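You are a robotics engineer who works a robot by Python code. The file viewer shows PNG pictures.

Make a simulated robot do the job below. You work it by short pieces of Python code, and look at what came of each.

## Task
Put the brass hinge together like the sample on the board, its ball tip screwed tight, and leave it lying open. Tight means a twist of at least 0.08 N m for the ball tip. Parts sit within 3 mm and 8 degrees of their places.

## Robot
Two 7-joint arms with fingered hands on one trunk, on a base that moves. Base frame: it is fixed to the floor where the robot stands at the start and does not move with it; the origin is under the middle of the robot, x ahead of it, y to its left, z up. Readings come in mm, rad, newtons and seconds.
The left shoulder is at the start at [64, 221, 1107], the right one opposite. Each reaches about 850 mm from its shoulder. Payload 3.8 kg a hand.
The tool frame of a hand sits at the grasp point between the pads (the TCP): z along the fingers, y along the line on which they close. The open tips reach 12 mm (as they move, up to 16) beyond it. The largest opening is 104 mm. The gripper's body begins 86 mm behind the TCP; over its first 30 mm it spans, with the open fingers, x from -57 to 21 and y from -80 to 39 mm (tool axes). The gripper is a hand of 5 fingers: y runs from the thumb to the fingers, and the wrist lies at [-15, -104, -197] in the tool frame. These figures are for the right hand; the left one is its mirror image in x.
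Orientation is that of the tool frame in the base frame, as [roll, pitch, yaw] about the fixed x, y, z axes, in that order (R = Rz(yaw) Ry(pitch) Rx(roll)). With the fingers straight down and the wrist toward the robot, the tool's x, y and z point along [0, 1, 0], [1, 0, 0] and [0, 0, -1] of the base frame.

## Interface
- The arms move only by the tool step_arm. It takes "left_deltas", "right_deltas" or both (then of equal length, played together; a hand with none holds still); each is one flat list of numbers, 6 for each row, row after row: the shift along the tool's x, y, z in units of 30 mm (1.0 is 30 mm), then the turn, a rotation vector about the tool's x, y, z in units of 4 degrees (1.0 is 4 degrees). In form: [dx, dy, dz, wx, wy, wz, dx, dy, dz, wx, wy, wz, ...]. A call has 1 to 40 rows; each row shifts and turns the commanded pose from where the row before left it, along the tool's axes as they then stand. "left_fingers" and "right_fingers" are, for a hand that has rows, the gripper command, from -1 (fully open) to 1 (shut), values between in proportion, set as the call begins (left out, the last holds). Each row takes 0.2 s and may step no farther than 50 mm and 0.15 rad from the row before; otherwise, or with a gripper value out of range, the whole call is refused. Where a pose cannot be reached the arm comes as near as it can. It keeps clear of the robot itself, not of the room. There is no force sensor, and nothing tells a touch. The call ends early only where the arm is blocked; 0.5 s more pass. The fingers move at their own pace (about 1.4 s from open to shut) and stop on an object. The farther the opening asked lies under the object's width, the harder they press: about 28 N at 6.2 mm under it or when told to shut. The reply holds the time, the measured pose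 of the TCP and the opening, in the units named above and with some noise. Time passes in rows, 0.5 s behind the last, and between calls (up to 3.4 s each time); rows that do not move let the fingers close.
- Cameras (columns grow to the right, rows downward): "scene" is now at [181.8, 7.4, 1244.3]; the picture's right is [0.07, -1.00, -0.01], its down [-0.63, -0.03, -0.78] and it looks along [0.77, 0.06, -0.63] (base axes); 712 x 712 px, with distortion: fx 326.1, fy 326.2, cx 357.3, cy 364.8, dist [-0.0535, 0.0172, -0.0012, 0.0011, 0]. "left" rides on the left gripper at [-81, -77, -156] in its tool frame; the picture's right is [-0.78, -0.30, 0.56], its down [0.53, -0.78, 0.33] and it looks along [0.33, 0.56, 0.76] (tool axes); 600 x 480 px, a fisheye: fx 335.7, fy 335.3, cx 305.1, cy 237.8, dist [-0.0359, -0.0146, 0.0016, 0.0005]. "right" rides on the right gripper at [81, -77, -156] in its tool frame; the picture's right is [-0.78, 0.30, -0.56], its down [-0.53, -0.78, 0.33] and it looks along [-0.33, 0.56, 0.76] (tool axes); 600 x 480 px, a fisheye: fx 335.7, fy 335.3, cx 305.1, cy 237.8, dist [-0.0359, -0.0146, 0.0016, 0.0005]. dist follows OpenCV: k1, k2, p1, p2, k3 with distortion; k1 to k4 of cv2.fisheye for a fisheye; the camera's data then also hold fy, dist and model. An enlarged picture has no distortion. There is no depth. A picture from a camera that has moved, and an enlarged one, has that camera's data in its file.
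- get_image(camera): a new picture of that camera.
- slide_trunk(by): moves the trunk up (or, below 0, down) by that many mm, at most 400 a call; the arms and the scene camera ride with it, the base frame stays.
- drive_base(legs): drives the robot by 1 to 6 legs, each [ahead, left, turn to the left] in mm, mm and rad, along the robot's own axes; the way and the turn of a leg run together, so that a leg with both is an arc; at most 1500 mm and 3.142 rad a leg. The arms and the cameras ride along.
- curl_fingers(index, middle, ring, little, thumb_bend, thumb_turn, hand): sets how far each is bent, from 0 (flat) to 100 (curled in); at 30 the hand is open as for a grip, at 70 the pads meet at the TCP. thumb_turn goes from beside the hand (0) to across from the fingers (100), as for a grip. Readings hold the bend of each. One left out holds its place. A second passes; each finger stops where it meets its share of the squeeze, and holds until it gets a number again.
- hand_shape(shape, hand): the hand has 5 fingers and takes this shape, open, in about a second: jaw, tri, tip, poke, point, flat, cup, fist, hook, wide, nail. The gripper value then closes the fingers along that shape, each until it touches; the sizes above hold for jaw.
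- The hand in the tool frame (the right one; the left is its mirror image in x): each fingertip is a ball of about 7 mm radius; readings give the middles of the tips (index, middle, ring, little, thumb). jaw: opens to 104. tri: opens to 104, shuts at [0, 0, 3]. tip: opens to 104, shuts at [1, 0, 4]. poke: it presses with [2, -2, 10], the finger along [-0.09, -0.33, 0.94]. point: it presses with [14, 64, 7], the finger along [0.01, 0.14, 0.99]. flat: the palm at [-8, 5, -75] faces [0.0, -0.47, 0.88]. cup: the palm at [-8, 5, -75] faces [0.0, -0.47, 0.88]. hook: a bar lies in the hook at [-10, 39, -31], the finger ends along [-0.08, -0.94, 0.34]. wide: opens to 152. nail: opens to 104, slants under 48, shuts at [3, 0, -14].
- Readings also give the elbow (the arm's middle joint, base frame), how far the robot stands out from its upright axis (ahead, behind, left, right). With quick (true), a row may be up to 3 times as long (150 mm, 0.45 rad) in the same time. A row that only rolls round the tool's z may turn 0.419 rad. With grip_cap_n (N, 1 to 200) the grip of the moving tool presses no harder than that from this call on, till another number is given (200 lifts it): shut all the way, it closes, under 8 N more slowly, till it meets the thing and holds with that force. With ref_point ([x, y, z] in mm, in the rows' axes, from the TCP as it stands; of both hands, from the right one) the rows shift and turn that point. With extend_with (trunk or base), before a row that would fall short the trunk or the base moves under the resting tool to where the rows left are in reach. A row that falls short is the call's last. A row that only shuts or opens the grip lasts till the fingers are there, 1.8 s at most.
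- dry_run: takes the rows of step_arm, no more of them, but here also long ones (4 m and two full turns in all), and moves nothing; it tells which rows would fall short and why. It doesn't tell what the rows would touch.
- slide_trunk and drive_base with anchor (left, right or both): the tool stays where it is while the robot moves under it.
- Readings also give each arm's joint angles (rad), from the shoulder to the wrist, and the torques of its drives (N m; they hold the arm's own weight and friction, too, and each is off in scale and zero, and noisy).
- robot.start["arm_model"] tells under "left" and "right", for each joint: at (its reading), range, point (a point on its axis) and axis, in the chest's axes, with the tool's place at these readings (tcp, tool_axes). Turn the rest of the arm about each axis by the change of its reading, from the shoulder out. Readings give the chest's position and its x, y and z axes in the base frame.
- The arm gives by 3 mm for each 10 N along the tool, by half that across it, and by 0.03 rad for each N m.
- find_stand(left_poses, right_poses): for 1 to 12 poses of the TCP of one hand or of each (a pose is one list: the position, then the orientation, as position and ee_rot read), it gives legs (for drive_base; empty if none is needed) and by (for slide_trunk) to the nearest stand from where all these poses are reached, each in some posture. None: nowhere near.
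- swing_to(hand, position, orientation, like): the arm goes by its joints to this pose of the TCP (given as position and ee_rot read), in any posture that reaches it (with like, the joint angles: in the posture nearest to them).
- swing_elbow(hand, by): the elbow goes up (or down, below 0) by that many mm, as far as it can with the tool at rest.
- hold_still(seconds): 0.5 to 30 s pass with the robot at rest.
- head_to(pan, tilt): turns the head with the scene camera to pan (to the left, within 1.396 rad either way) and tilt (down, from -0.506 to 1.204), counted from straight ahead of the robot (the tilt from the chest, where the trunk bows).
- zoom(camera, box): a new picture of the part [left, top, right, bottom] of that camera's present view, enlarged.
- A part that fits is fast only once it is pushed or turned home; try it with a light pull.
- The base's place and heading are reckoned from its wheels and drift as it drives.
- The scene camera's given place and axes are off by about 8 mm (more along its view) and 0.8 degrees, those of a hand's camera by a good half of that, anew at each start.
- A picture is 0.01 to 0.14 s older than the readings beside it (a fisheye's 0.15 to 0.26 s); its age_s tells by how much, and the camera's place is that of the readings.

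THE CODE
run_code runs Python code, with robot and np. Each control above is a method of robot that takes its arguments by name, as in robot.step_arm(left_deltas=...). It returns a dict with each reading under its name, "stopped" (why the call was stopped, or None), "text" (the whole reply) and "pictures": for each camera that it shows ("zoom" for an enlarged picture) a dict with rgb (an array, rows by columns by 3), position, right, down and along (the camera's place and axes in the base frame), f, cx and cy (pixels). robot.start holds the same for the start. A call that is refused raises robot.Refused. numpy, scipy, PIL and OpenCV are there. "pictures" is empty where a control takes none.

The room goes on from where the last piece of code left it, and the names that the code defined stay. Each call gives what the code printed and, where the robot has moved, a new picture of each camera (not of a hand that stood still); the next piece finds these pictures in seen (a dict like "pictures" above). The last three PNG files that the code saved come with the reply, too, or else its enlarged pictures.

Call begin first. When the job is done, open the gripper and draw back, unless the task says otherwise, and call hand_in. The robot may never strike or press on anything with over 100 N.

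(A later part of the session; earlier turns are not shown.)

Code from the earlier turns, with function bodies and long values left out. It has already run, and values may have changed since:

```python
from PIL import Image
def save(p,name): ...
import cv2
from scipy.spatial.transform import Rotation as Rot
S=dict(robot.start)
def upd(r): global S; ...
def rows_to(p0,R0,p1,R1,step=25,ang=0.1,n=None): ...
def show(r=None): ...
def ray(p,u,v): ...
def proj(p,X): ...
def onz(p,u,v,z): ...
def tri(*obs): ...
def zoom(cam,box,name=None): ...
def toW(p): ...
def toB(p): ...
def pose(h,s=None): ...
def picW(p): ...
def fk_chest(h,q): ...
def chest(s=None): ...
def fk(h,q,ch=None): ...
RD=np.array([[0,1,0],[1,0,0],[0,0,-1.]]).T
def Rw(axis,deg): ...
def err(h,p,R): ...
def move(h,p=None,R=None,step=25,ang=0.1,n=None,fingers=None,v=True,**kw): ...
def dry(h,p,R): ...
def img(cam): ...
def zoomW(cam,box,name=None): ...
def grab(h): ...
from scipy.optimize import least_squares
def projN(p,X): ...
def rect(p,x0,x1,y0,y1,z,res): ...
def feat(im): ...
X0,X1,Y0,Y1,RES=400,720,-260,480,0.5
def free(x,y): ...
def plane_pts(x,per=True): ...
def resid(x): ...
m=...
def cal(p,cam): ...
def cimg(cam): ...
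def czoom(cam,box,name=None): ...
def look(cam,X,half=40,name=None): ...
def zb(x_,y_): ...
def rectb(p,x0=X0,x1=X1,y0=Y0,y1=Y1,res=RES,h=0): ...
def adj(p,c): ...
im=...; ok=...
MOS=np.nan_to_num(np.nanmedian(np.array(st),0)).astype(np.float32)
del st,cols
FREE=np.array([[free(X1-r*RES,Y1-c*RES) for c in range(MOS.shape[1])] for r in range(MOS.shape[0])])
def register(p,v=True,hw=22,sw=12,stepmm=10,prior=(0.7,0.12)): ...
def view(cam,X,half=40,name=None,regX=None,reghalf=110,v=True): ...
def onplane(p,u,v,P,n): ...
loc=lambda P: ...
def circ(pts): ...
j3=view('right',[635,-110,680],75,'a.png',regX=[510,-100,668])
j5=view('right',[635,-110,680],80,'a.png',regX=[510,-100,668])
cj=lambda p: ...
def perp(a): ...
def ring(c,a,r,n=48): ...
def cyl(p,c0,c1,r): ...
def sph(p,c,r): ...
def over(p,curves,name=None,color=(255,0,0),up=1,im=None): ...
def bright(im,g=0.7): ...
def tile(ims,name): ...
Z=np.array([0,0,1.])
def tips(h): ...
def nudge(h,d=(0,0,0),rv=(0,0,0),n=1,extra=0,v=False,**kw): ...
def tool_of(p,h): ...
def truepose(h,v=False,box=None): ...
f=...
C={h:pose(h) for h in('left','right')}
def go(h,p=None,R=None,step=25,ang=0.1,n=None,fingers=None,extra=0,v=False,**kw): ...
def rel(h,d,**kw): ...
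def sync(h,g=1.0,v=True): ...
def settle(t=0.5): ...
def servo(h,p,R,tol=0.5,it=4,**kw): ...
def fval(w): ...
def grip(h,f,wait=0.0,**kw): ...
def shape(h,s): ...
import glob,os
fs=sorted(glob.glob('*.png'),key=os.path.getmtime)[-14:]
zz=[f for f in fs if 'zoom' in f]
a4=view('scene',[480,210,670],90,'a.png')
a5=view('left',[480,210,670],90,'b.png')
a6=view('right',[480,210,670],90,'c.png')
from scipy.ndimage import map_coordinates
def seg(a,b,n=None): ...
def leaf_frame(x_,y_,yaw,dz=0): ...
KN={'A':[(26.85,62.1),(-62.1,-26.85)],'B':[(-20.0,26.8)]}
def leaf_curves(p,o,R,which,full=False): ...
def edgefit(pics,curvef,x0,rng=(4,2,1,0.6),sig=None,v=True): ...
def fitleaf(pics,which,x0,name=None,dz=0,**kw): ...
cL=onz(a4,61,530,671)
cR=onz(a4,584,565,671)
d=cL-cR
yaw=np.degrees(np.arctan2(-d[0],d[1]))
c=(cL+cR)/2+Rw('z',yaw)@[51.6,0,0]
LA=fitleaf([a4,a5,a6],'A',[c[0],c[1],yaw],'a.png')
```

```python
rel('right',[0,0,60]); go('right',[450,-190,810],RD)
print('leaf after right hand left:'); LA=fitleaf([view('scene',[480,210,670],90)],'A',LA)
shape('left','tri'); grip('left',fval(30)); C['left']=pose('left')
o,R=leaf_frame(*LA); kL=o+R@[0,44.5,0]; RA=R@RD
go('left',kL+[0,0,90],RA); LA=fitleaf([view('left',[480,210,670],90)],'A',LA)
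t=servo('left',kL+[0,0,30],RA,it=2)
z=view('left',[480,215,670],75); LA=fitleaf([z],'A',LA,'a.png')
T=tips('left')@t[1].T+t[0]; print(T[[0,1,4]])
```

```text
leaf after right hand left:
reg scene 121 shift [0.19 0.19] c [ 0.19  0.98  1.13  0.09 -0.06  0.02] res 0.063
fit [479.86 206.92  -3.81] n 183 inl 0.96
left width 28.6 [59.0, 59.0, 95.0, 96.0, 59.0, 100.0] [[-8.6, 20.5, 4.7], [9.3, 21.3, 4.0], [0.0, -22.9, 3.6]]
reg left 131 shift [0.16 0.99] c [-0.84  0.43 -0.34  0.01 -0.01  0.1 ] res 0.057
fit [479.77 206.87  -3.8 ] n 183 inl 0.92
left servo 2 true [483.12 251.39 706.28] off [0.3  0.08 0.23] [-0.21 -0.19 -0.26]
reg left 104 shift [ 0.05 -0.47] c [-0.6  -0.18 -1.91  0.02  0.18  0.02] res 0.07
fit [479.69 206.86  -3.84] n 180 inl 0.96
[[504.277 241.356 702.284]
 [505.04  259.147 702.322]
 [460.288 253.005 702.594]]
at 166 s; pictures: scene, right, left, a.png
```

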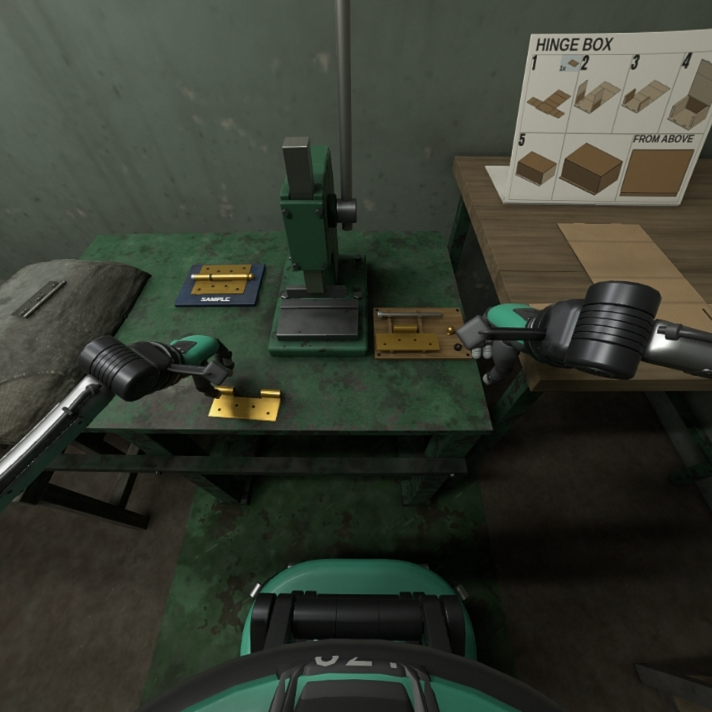

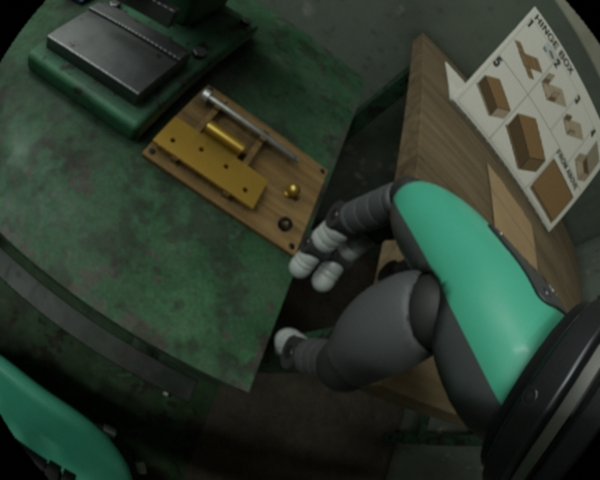

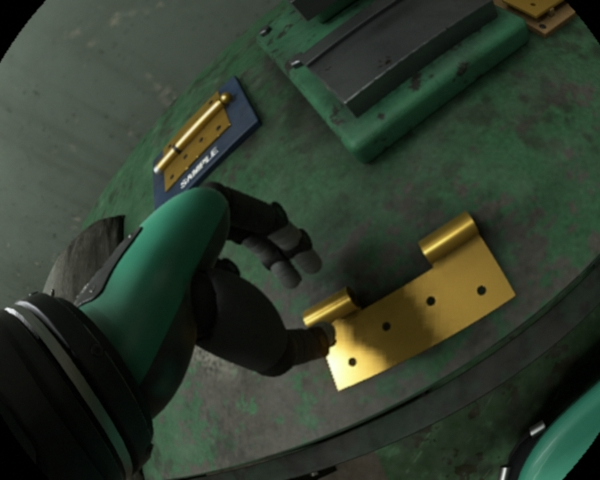

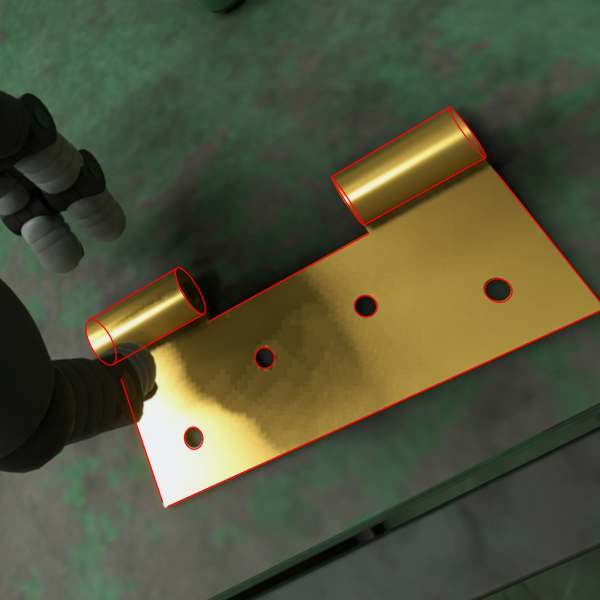

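```python
RAg=Rw('y',4)@RA
go('left',kL+[0.7,0,12],RAg,step=10)
t=servo('left',kL+[0.7,0,7.0],RAg,it=2,step=4)
grip('left',1,grip_cap_n=14,wait=0.6)
z=view('left',[480,215,670],75); LA=fitleaf([z],'A',LA,'a.png'); t=tool_of(z,'left'); print(t[0], (tips('left')@t[1].T+t[0])[[0,1,4]])
z=view('scene',kL,35,'b.png')
```

```text
left servo 1 true [483.33 250.93 683.04] off [-0.19 -0.39 -0.01] [-0.1  -0.08  0.27]
left width 9.1 [67.0, 66.0, 99.0, 100.0, 67.0, 100.0] [[-8.8, 12.7, 4.0], [8.8, 12.2, 3.8], [0.0, -12.2, 3.1]]
reg left 117 shift [ 0.49 -0.66] c [ 0.5  -0.85 -0.92  0.04 -0.04 -0.03] res 0.059
fit [479.72 206.78  -3.85] n 180 inl 0.94
[483.066 251.09  683.898] [[494.909 241.518 679.114]
 [495.5   259.117 679.241]
 [470.709 251.834 681.617]]
reg scene 44 shift [0.11 0.03] c [-0.05  0.08  0.42  0.02 -0.01 -0.02] res 0.065
at 170 s; pictures: scene, left, a.png, b.png
```

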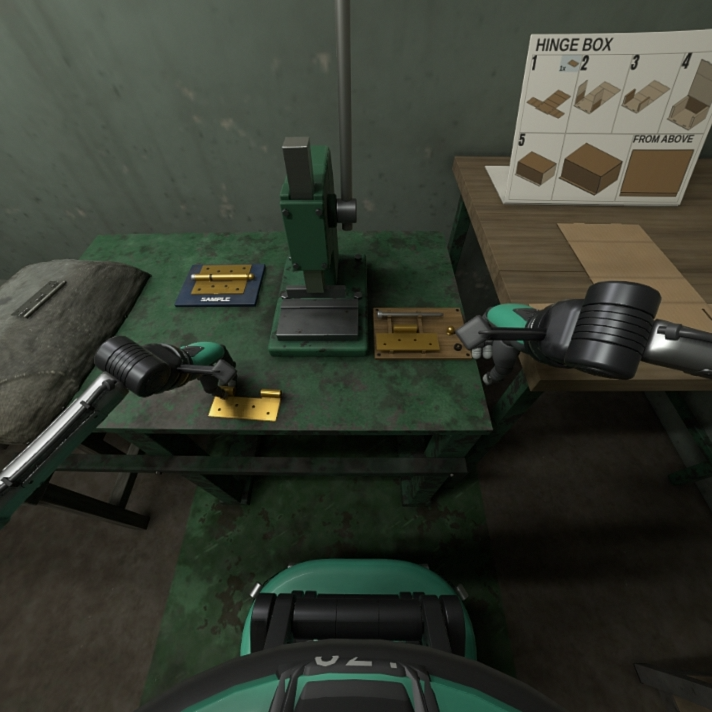

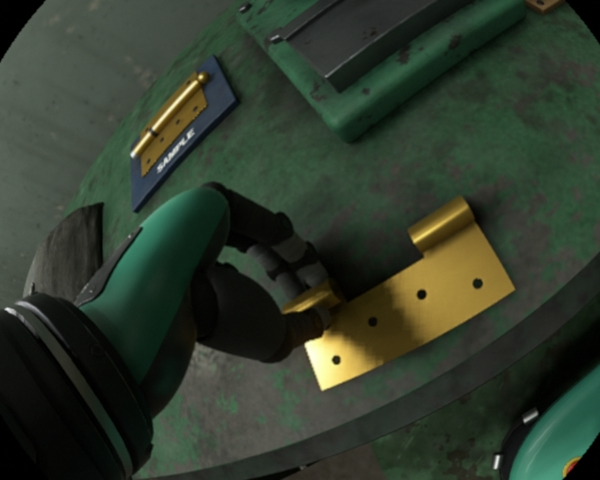

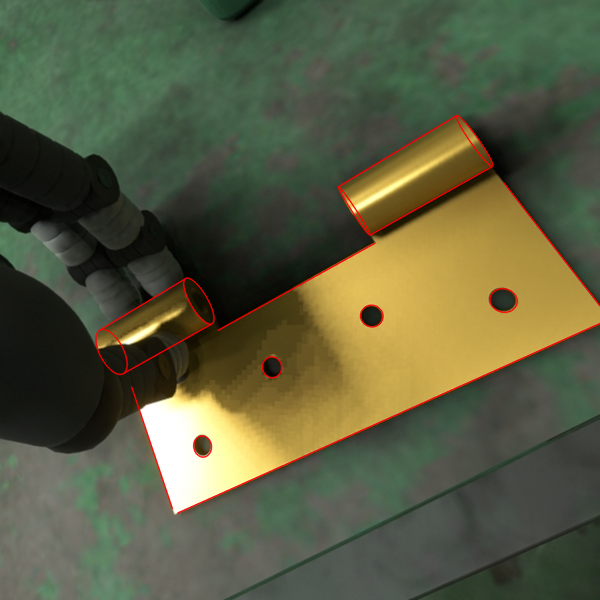

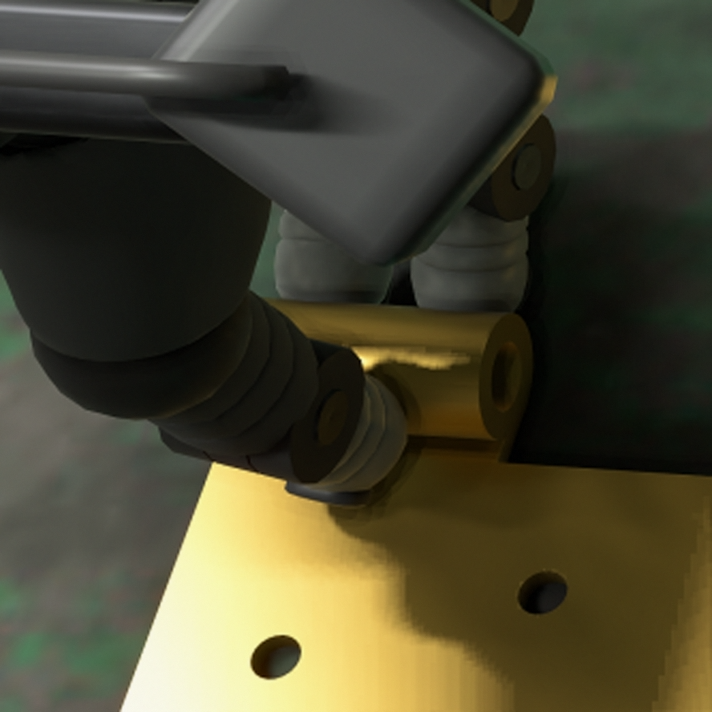

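```python
p0,R0=C['left']
tgt=np.array([482.5,49.5,p0[2]+1.2+0.4])
rel('left',[0,0,1.2])
go('left',(tgt+C['left'][0])/2,Rw('z',1.9)@R0,step=10)
z=view('left',[482,105,670],75); LA=fitleaf([z],'A',[481,106,-1.9],rng=(6,3,1.5,0.6))
go('left',tgt,Rw('z',3.85)@R0,step=10); settle()
z=view('left',[482,10,670],75); LA=fitleaf([z],'A',[482,5,LA[2]+1.9],'a.png',rng=(6,3,1.5,0.6)); print(S['left_width'], tool_of(z,'left')[0])
```

```text
reg left 136 shift [0.84 1.34] c [-2.4   0.51 -0.26  0.03  0.06 -0.02] res 0.065
fit [482.6  107.61  -1.8 ] n 183 inl 0.96
reg left 159 shift [0.98 1.08] c [-2.24  0.   -1.24 -0.07  0.06 -0.05] res 0.071
fit [482.71   6.44   1.01] n 183 inl 0.95
8.8 [482.333  50.321 685.125]
at 176 s; pictures: scene, left, a.png
```

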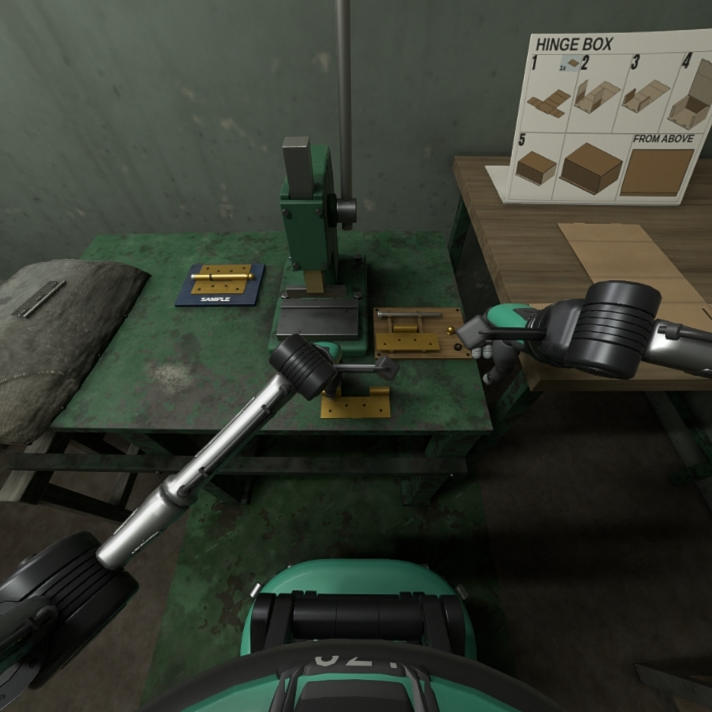

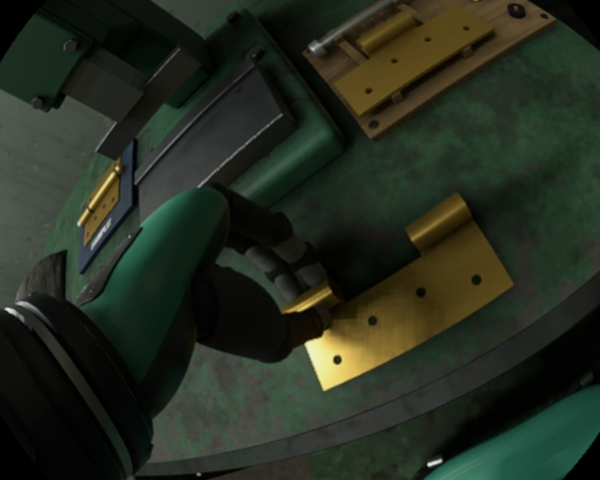

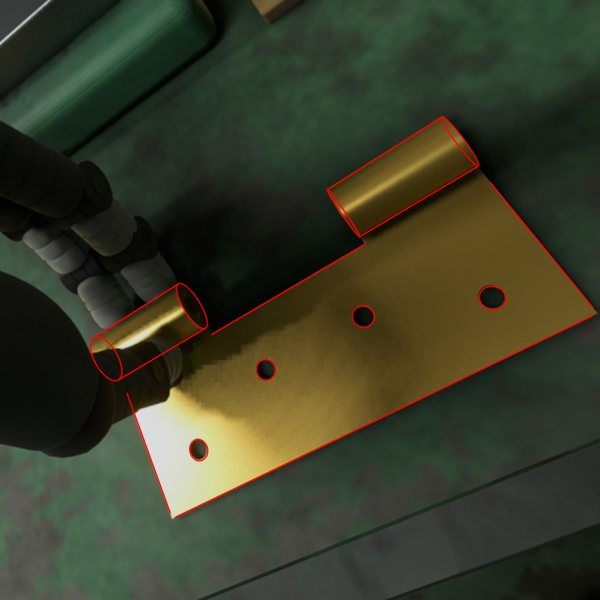

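```python
rel('left',[0,0,-0.8]); grip('left',fval(28),wait=0.3); rel('left',[0,0,40],step=10)
FREE0=FREE.copy()
xs_=X1-np.arange(MOS.shape[0])[:,None]*RES; ys_=Y1-np.arange(MOS.shape[1])[None,:]*RES
FREE=FREE0&~((xs_>415)&(xs_<510)&(ys_>-75)&(ys_<90))
st=[]
for p in([490,250,760],[470,215,750],[500,290,770]):
    go('left',p,RD); settle(0.8)
    z=czoom('left',[280,60,600,380]); c=register(z,prior=(1.5,.3)); z=adj(z,c)
    im,ok=rectb(z); ok=cv2.erode(ok.astype(np.uint8),np.ones((25,25)))>0; f=feat(im); f[~ok]=np.nan; st.append(f)
z=view('scene',[500,150,668],130); im,ok=rectb(z); f=feat(im); f[~ok]=np.nan; 
new=np.nanmedian(np.array(st),0)
m=(xs_>455)&(xs_<562)&(ys_>92)&(ys_<225)|((xs_>505)&(xs_<562)&(ys_>40)&(ys_<225))
m=m&np.isfinite(new); MOS[m]=new[m]
FREE=(xs_>428)&(ys_>-222)&(ys_<440)&(xs_<690)&~((xs_>550)&(ys_<205))&~((xs_>455)&(xs_<505)&(ys_>45)&(ys_<103))
Image.fromarray(np.clip(MOS*900+128,0,255).astype(np.uint8)).save('a.png')
go('left',[450,330,800],RD)
LA=fitleaf([view('scene',[480,10,670],90)],'A',LA)
```

```text
Traceback (most recent call last):
  File "code38", line 2, in <module>
    rel('left',[0,0,-0.8]); grip('left',fval(28),wait=0.3); rel('left',[0,0,40],step=10)
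                            ~~~~^^^^^^^^^^^^^^^^^^^^^^^^^^
  File "code31", line 34, in grip
    if wait: settle(wait)
             ~~~~~~^^^^^^
  File "code31", line 25, in settle
    def settle(t=0.5): upd(robot.hold_still(seconds=t))
                           ~~~~~~~~~~~~~~~~^^^^^^^^^^^
Refused: 0.3 is not a number from 0.5 to 30
at 178 s; pictures: scene, left
```

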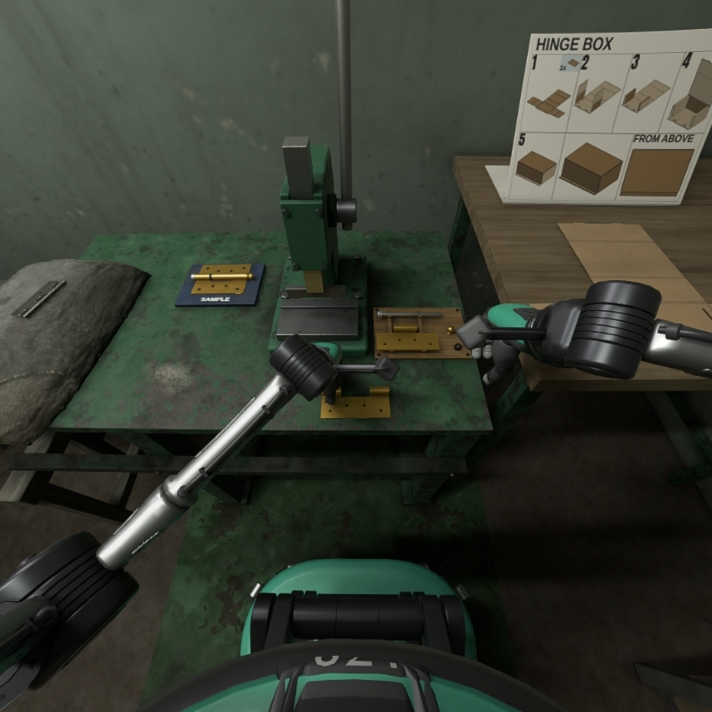

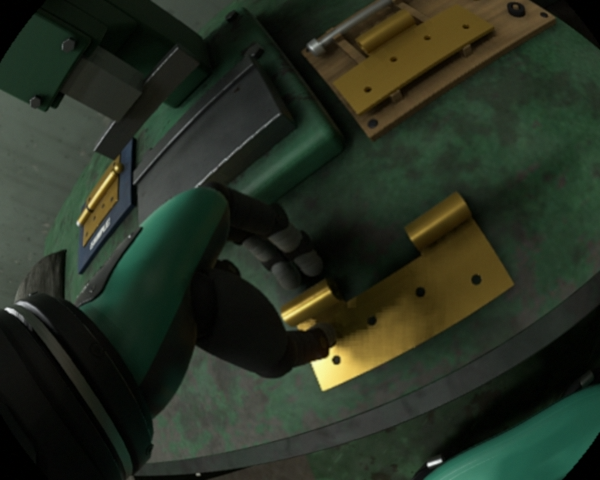

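```python
def settle(t=0.5): upd(robot.hold_still(seconds=max(0.5,t)))
rel('left',[0,0,40],step=10)
FREE0=FREE.copy()
xs_=X1-np.arange(MOS.shape[0])[:,None]*RES; ys_=Y1-np.arange(MOS.shape[1])[None,:]*RES
FREE=FREE0&~((xs_>415)&(xs_<510)&(ys_>-75)&(ys_<90))
st=[]
for p in([490,250,760],[470,215,750],[500,290,770]):
    go('left',p,RD); settle(0.8)
    z=czoom('left',[280,60,600,380]); c=register(z,prior=(1.5,.3)); z=adj(z,c)
    im,ok=rectb(z); ok=cv2.erode(ok.astype(np.uint8),np.ones((25,25)))>0; f=feat(im); f[~ok]=np.nan; st.append(f)
new=np.nanmedian(np.array(st),0)
m=(xs_>455)&(xs_<562)&(ys_>92)&(ys_<225)|((xs_>505)&(xs_<562)&(ys_>40)&(ys_<225))
m=m&np.isfinite(new); MOS[m]=new[m]
FREE=(xs_>428)&(ys_>-222)&(ys_<440)&(xs_<690)&~((xs_>550)&(ys_<205))&~((xs_>455)&(xs_<505)&(ys_>45)&(ys_<103))
Image.fromarray(np.clip(MOS*900+128,0,255).astype(np.uint8)).save('a.png')
go('left',[450,330,800],RD)
LA=fitleaf([view('scene',[480,10,670],90)],'A',LA)
```

```text
reg left 230 shift [-0.36 -0.39] c [-0.13 -0.47 -1.38 -0.04  0.05  0.11] res 0.059
reg left 147 shift [-1.36 -0.15] c [ 1.    0.68  0.19 -0.1  -0.02 -0.03] res 0.07
reg left 314 shift [-0.   0.7] c [-0.82 -0.15 -0.57 -0.08  0.01 -0.01] res 0.055
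reg scene 115 shift [0.11 0.17] c [ 0.72  0.04 -0.17  0.01 -0.08 -0.02] res 0.047
fit [482.9    6.63   1.13] n 183 inl 0.99
at 188 s; pictures: scene, left, a.png
```

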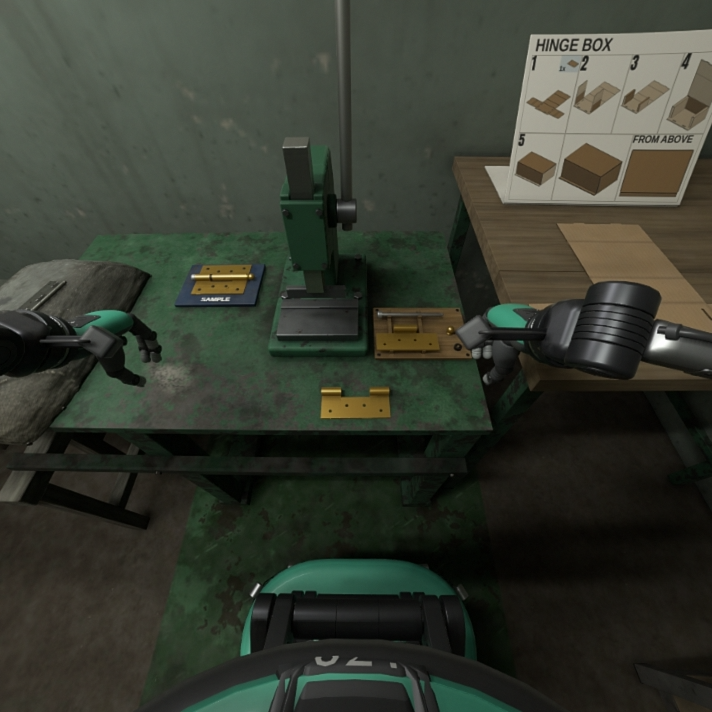

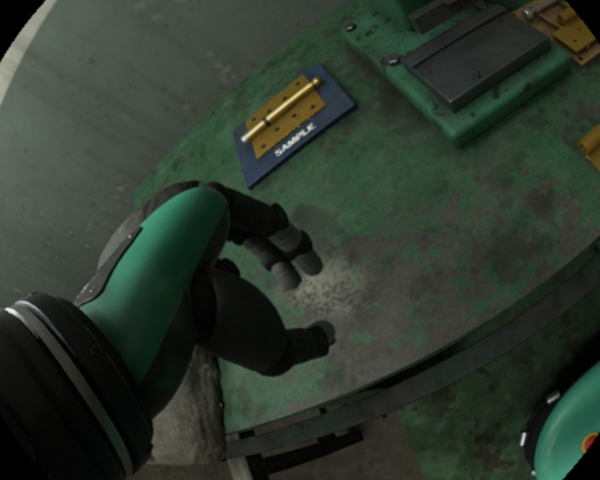

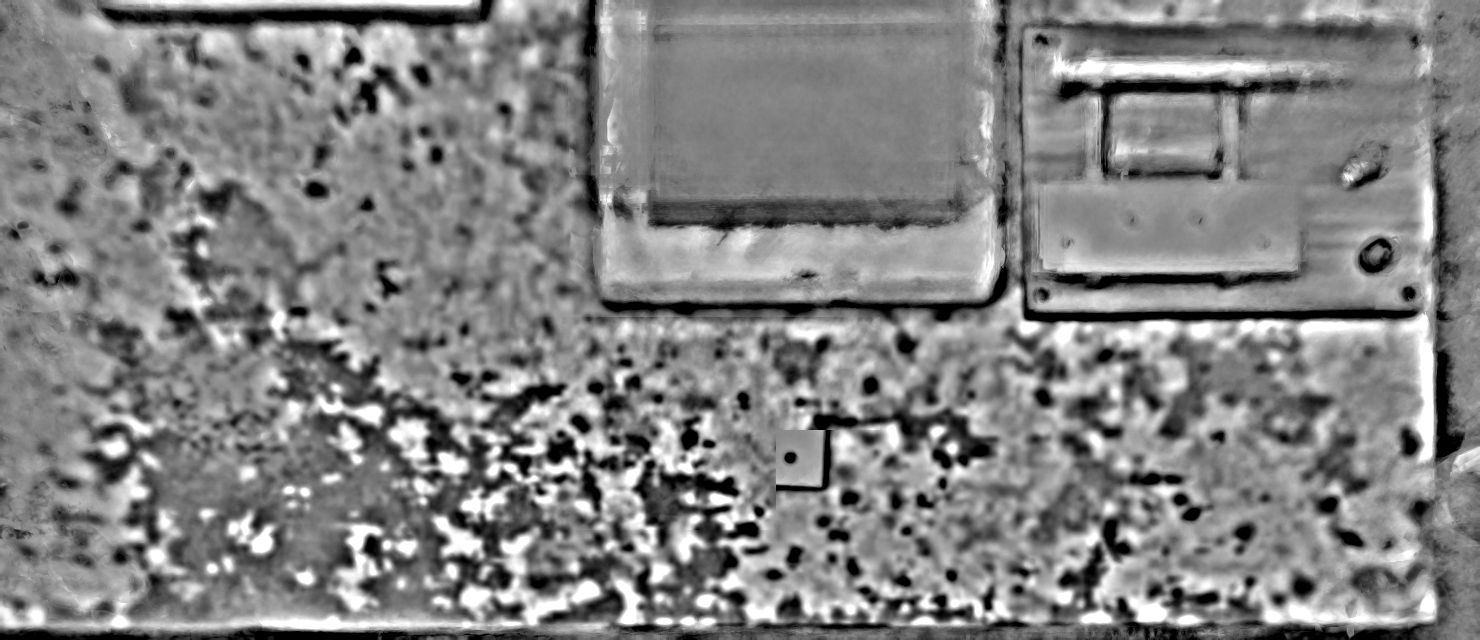

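```python
def drypath(h,poses):
    p0,R0=C[h]; rows=[]
    for p,R in poses:
        p=np.array(p,float); rows+=rows_to(p0,R0,p,R,1000,0.8); p0,R0=p,R
    return robot.dry_run(**{h+'_deltas':rows})['text'].split('\n')[0]
RB=Rw('y',8)@RD
print(drypath('right',[([622,-94,740],RB),([622,-94,700],RB),([490,-140,730],RB),([490,-140,730],Rw('z',90)@RB),([490,-140,690],Rw('z',135)@RB),([490,-140,690],Rw('z',180)@RB)]))
grip('right',fval(28))
go('right',[560,-110,770],RD); go('right',[622,-94,745],RB)
t=servo('right',[622.8,-94,725],RB,it=2)
z=view('right',[610,-95,690],75,regX=[520,-60,668]); dzB=689.8-3-zb(622,-97)
LB=fitleaf([z],'B',[622.16,-97.33,0.3],'a.png',dz=dzB)
print((tips('right')@t[1].T+t[0])[[0,1,4]])
```

```text
every row is in reach
right width 29.3 [60.0, 60.0, 95.0, 96.0, 59.0, 100.0] [[8.9, 19.9, 4.1], [-9.2, 21.2, 3.0], [1.0, -21.5, 2.2]]
right servo 2 true [623.13 -94.1  724.96] off [ 0.33 -0.1  -0.04] [-0.16  0.18  0.11]
reg right 267 shift [-0.5   0.48] c [-0.6   0.03 -1.15  0.04  0.19  0.13] res 0.105
fit [622.34 -96.85   0.32] n 165 inl 0.74
[[ 643.543  -84.779  718.06 ]
 [ 642.615 -101.681  718.446]
 [ 601.834  -94.644  725.097]]
at 193 s; pictures: scene, right, a.png
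```

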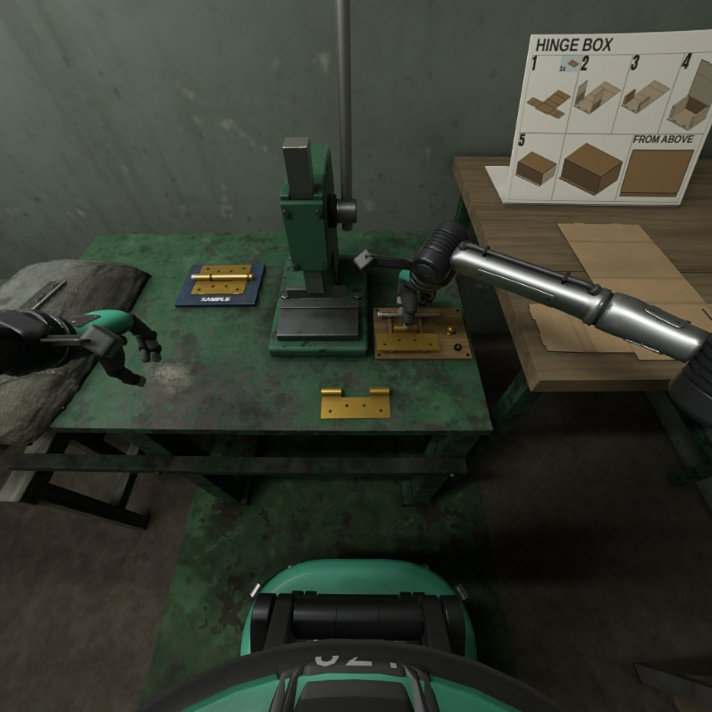

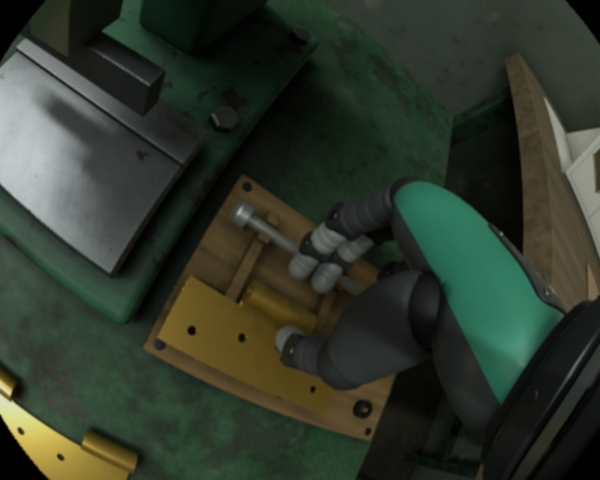

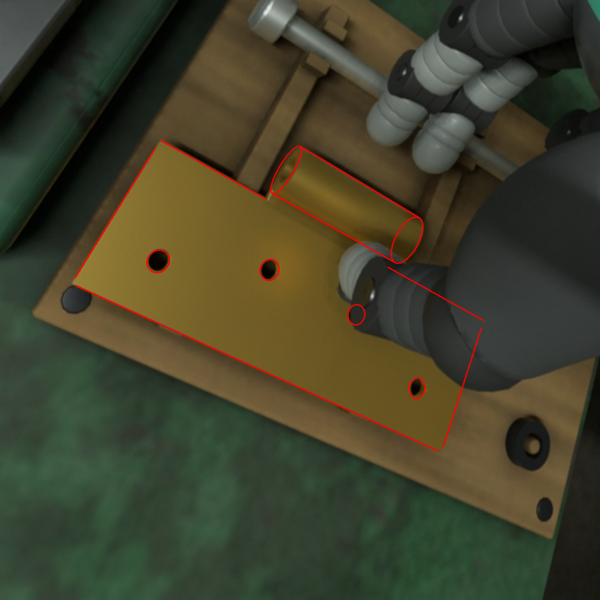

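```python
go('right',[623.0,-94.5,706],RB,step=8)
t=servo('right',[623.0,-94.5,700.2],RB,it=2,step=3)
grip('right',1,grip_cap_n=18,wait=0.5)
z=view('right',[610,-95,690],75,regX=[520,-60,668]); t=tool_of(z,'right'); print(t[0],(tips('right')@t[1].T+t[0])[[0,1,4]])
rel('right',[0,0,10],step=4); settle(1)
def fitleaf6(pics,which,o,R,name=None,**kw):
    F=lambda y:(o+y[:3],Rot.from_rotvec(np.radians(y[3:])).as_matrix()@R)
    y=edgefit(pics,lambda p,y:leaf_curves(p,*F(y),which),np.zeros(6),**kw)
    if name: tile([over(p,leaf_curves(p,*F(y),which,True)) for p in pics],name)
    return F(y)
z=view('right',[610,-95,700],75,regX=[520,-60,668]); z2=view('scene',[610,-95,700],75,regX=[520,-100,668])
oB,RBl=fitleaf6([z,z2],'B',*leaf_frame(*LB,dzB+10),name='a.png',sig=[3,3,3,3,5,3]); print(S['right_width'],tool_of(z,'right')[0])
```

```text
right servo 2 true [621.9  -95.19 698.55] off [-1.1  -0.69 -1.65] [-0.21  0.31 -0.39]
right width 9.8 [67.0, 66.0, 98.0, 98.0, 66.0, 100.0] [[9.2, 11.8, 3.8], [-9.6, 11.8, 4.8], [-0.2, -13.3, 2.6]]
reg right 258 shift [-0.87  0.67] c [-0.83 -0.39 -1.24 -0.05  0.16  0.09] res 0.101
[622.355 -94.754 699.339] [[ 633.512  -85.628  693.812]
 [ 633.263 -104.429  692.87 ]
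 [ 608.816  -94.882  698.736]]
reg right 262 shift [-0.25  0.55] c [-0.56 -0.58 -1.01  0.    0.14  0.06] res 0.094
reg scene 167 shift [ 0.04 -0.11] c [ 1.66 -0.12 -1.55 -0.01 -0.17 -0.03] res 0.043
fit [-2.56 -0.73 -0.03  1.03 -5.97 -2.25] n 362 inl 0.8
8.2 [621.564 -96.155 708.635]
at 200 s; pictures: scene, right, a.png
```

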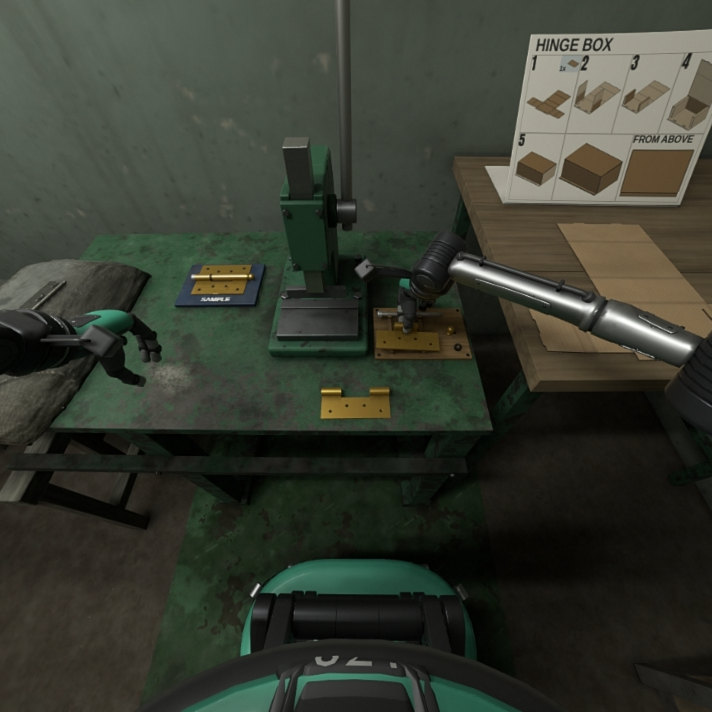

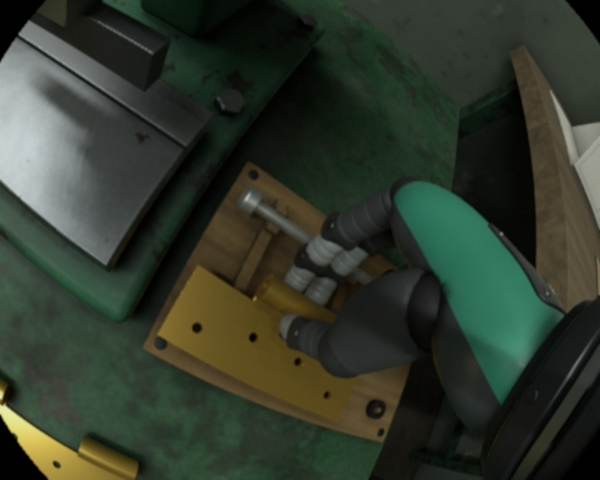

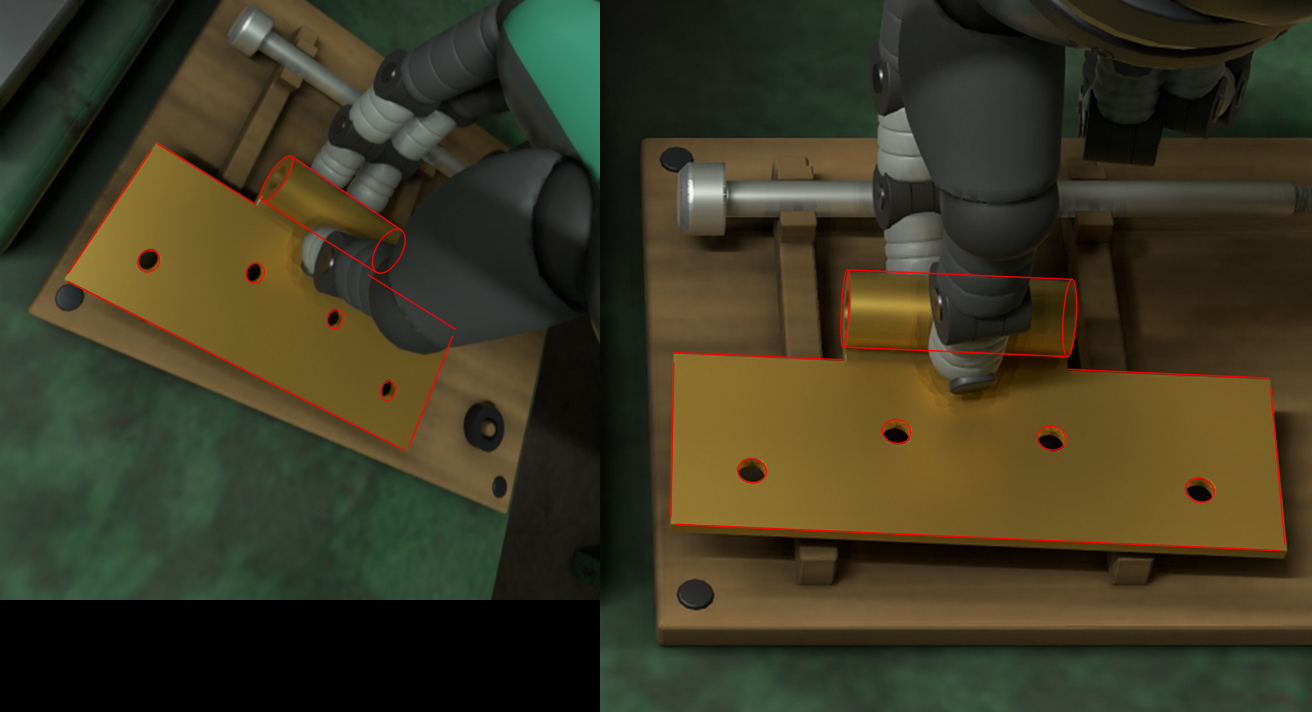

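```python
t=tool_of(z,'right'); GB=(t[1].T@(oB-t[0]),t[1].T@RBl)
def heldB(name=None):
    p,R=C['right']; o=p+R@GB[0]
    z=view('right',o+R@GB[1]@[-20,0,0],75,regX=[490,-110,668]); t=tool_of(z,'right')
    o,Rl=fitleaf6([z],'B',t[0]+t[1]@GB[0],t[1]@GB[1],name=name,sig=[3,3,3,4,4,4])
    print('B at',np.round(o,1),np.round(Rot.from_matrix(Rl).as_euler('xyz',degrees=True),1),'w',S['right_width'])
    return o,Rl,t
rel('right',[0,0,28],step=8)
go('right',[495,-130,725],RB,step=15)
heldB()
go('right',[495,-130,715],Rw('z',90)@RB,ang=0.09); settle()
heldB('a.png'); show(); print(toW(S['right_elbow']))
```

```text
reg right 74 shift [2.93 1.31] c [ 0.14 -2.43  0.7   0.13  0.01  0.08] res 0.051
fit [ 0.46 -0.07  0.4   2.31  1.45  2.11] n 185 inl 0.78
B at [ 495.6 -131.1  721.7] [ 3.6 -4.8  0.5] w 7.6
reg right 99 shift [0.65 0.9 ] c [ 1.1  -0.7  -1.79 -0.11 -0.08  0.02] res 0.102
fit [ 0.04  0.25 -0.79 -1.87  0.21  0.93] n 187 inl 0.79
B at [ 497.8 -131.7  709.3] [ 1.9 -4.2 89.1] w 7.0
left [461.2 372.7 798.8] [-3.138 -0.003  2.138] w 28.0 q [-0.087, 0.88, 0.225, 2.265, 0.71, -1.286, 0.41]
right [747.1   6.5 713.3] [-3.    -0.008 -2.575] w 7.0 q [1.347, 0.826, -1.497, 1.607, 1.682, -1.009, -0.925]
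[ 267.574 -414.057 1003.8  ]
at 208 s; pictures: scene, right, a.png
```

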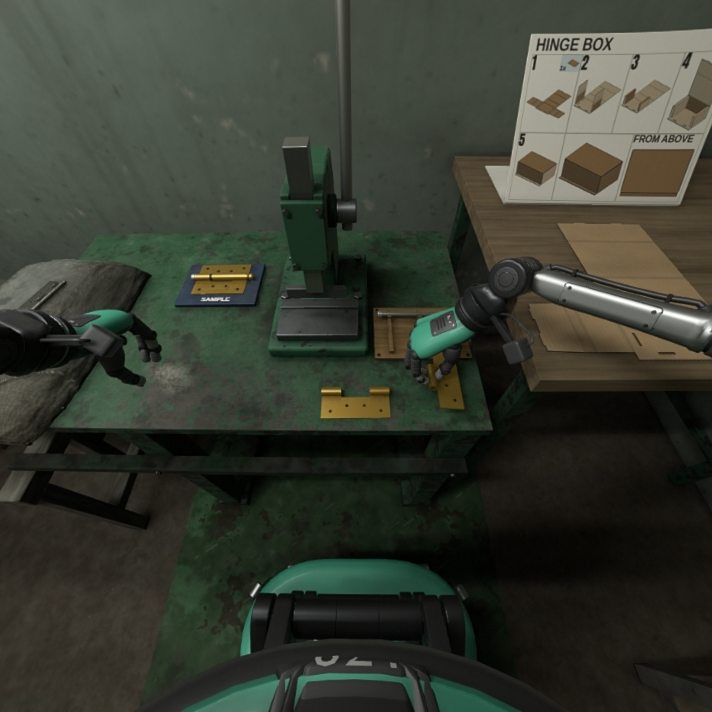

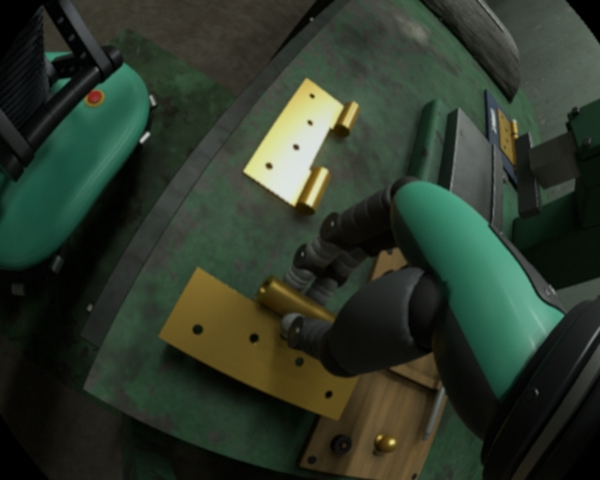

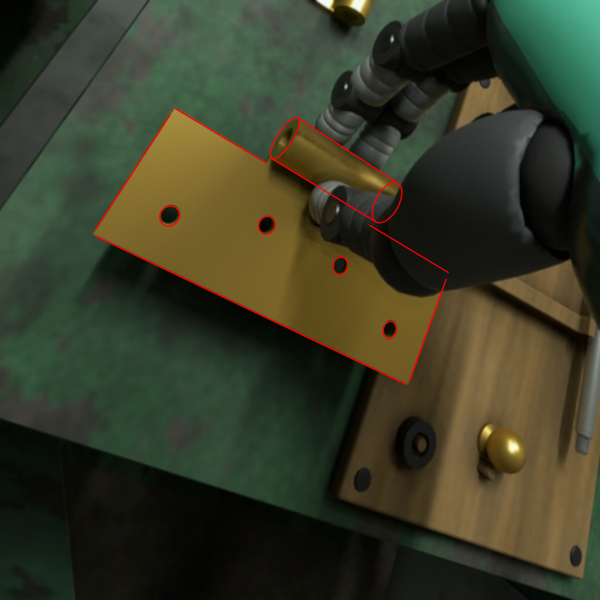

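```python
go('right',[492,-135,703],Rw('z',181)@RB,ang=0.1)
o,Rl,t=heldB('a.png'); show(); print(toW(S['right_elbow']), t[0]-C['right'][0])
dzz=zb(*o[:2])+8+0.6-o[2]; print('down',dzz)
if -30<dzz<-10:
    rel('right',[0,0,dzz+6],step=10); rel('right',[0,0,-6],step=2); 
    o,Rl,t=heldB('b.png')
```

```text
reg right 65 shift [-2.63  0.28] c [ 0.71 -4.34 -0.74 -1.07  0.42  2.05] res 0.132
fit [-0.27 -0.46  0.21 -0.06 -0.9  -0.42] n 187 inl 0.78
B at [ 494.6 -133.3  698.8] [  1.7  -6.  176.8] w 7.4
left [461.2 372.8 798.7] [-3.138 -0.003  2.138] w 28.0 q [-0.087, 0.88, 0.223, 2.265, 0.709, -1.286, 0.41]
right [746.8   1.1 700.4] [-3.012 -0.002 -0.981] w 7.4 q [1.429, 0.457, -1.588, 1.218, 1.688, -1.686, -2.391]
[ 330.192 -321.51  1003.   ] [ 1.155  0.821 -0.54 ]
down -21.439385406876795
reg right 95 shift [-0.73  2.97] c [ 2.83 -0.23 -1.67  0.11 -0.15  0.21] res 0.103
fit [-0.45  0.23 -0.27  0.55 -4.3  -0.66] n 188 inl 0.81
B at [ 494.6 -133.   680.6] [  0.7  -2.2 178.6] w 7.1
at 214 s; pictures: scene, right, a.png, b.png
```

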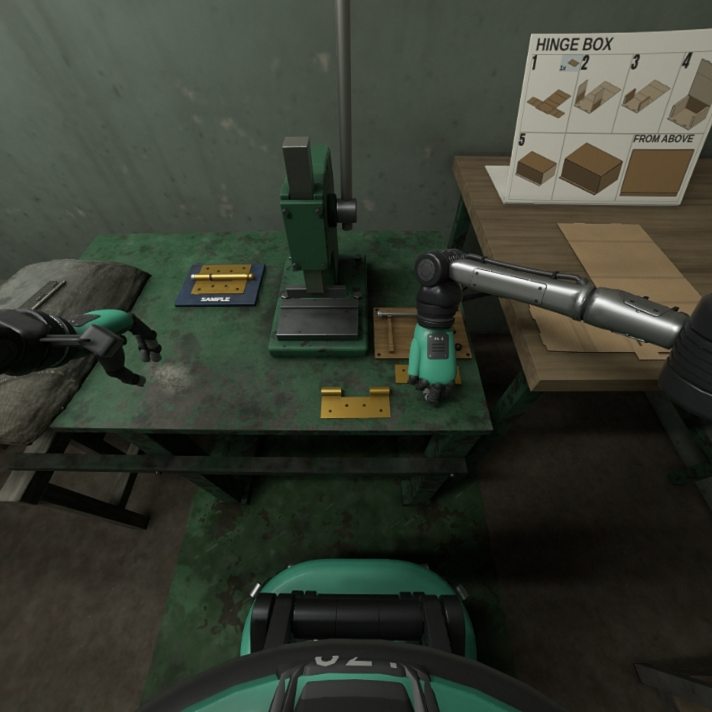

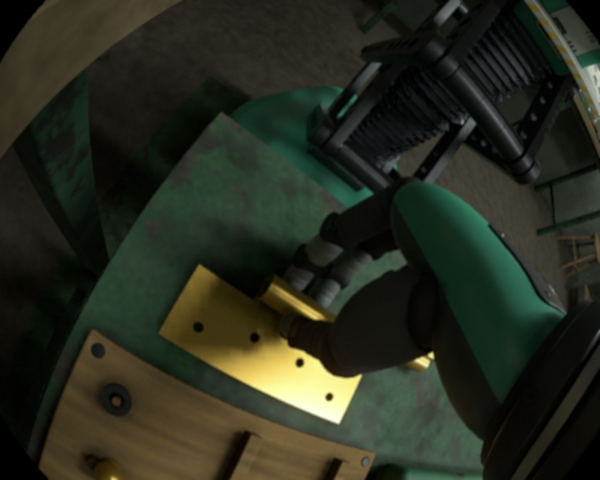

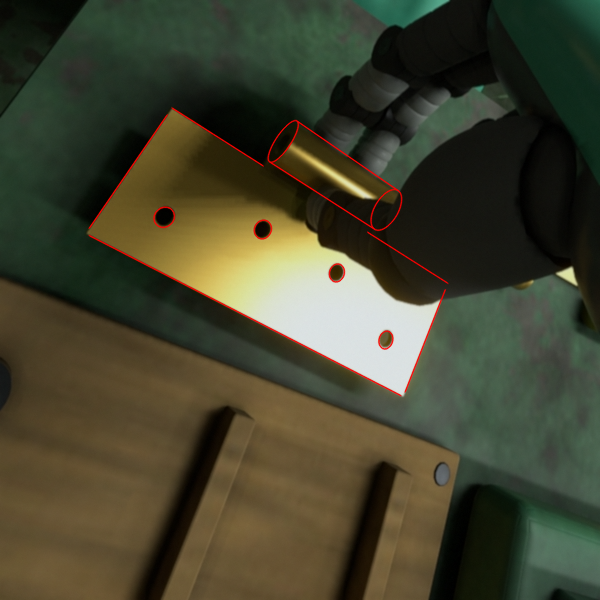

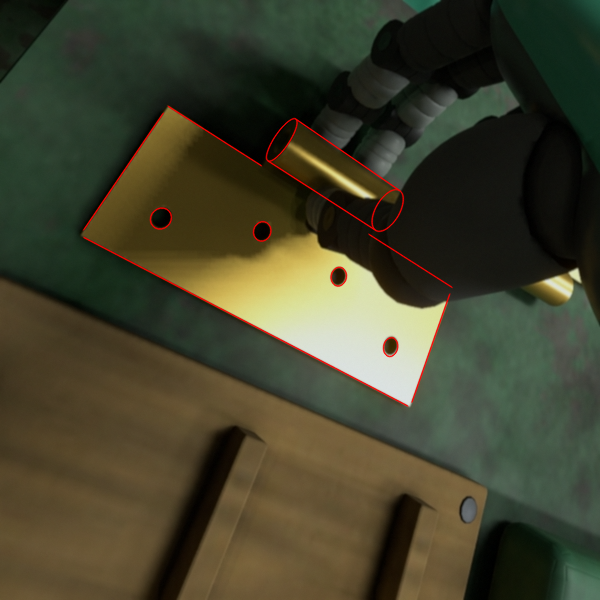

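```python
rel('right',[0,0,-1.8],step=1); print(truepose('right',True)[0])
grip('right',fval(26),wait=0.5)
rel('right',[0,0,50],step=10)
go('right',[490,-135,770],Rw('z',90)@RD,ang=0.14); go('right',[520,-150,790],RD,ang=0.14); settle()
z=view('right',[510,-135,672],80); z2=view('scene',[510,-135,672],80)
LB=fitleaf([z,z2],'B',[494.6,-133,178.6],'a.png')
```

```text
reg right 88 shift [-0.91  1.46] c [ 1.85 -0.11 -0.14 -0.02 -0.08  0.14] res 0.113
[ 493.158 -134.386  682.873]
right width 29.0 [59.0, 58.0, 95.0, 96.0, 59.0, 100.0] [[9.2, 22.6, 3.7], [-8.5, 22.1, 3.6], [0.2, -21.0, 2.9]]
reg right 129 shift [-0.47  0.31] c [ 0.03  0.16 -0.46 -0.02 -0.05  0.05] res 0.079
reg scene 101 shift [ 0.03 -0.22] c [ 1.54 -0.06 -1.23  0.   -0.15 -0.02] res 0.067
fit [ 495.97 -132.03  178.98] n 366 inl 0.85
at 225 s; pictures: scene, right, a.png
```

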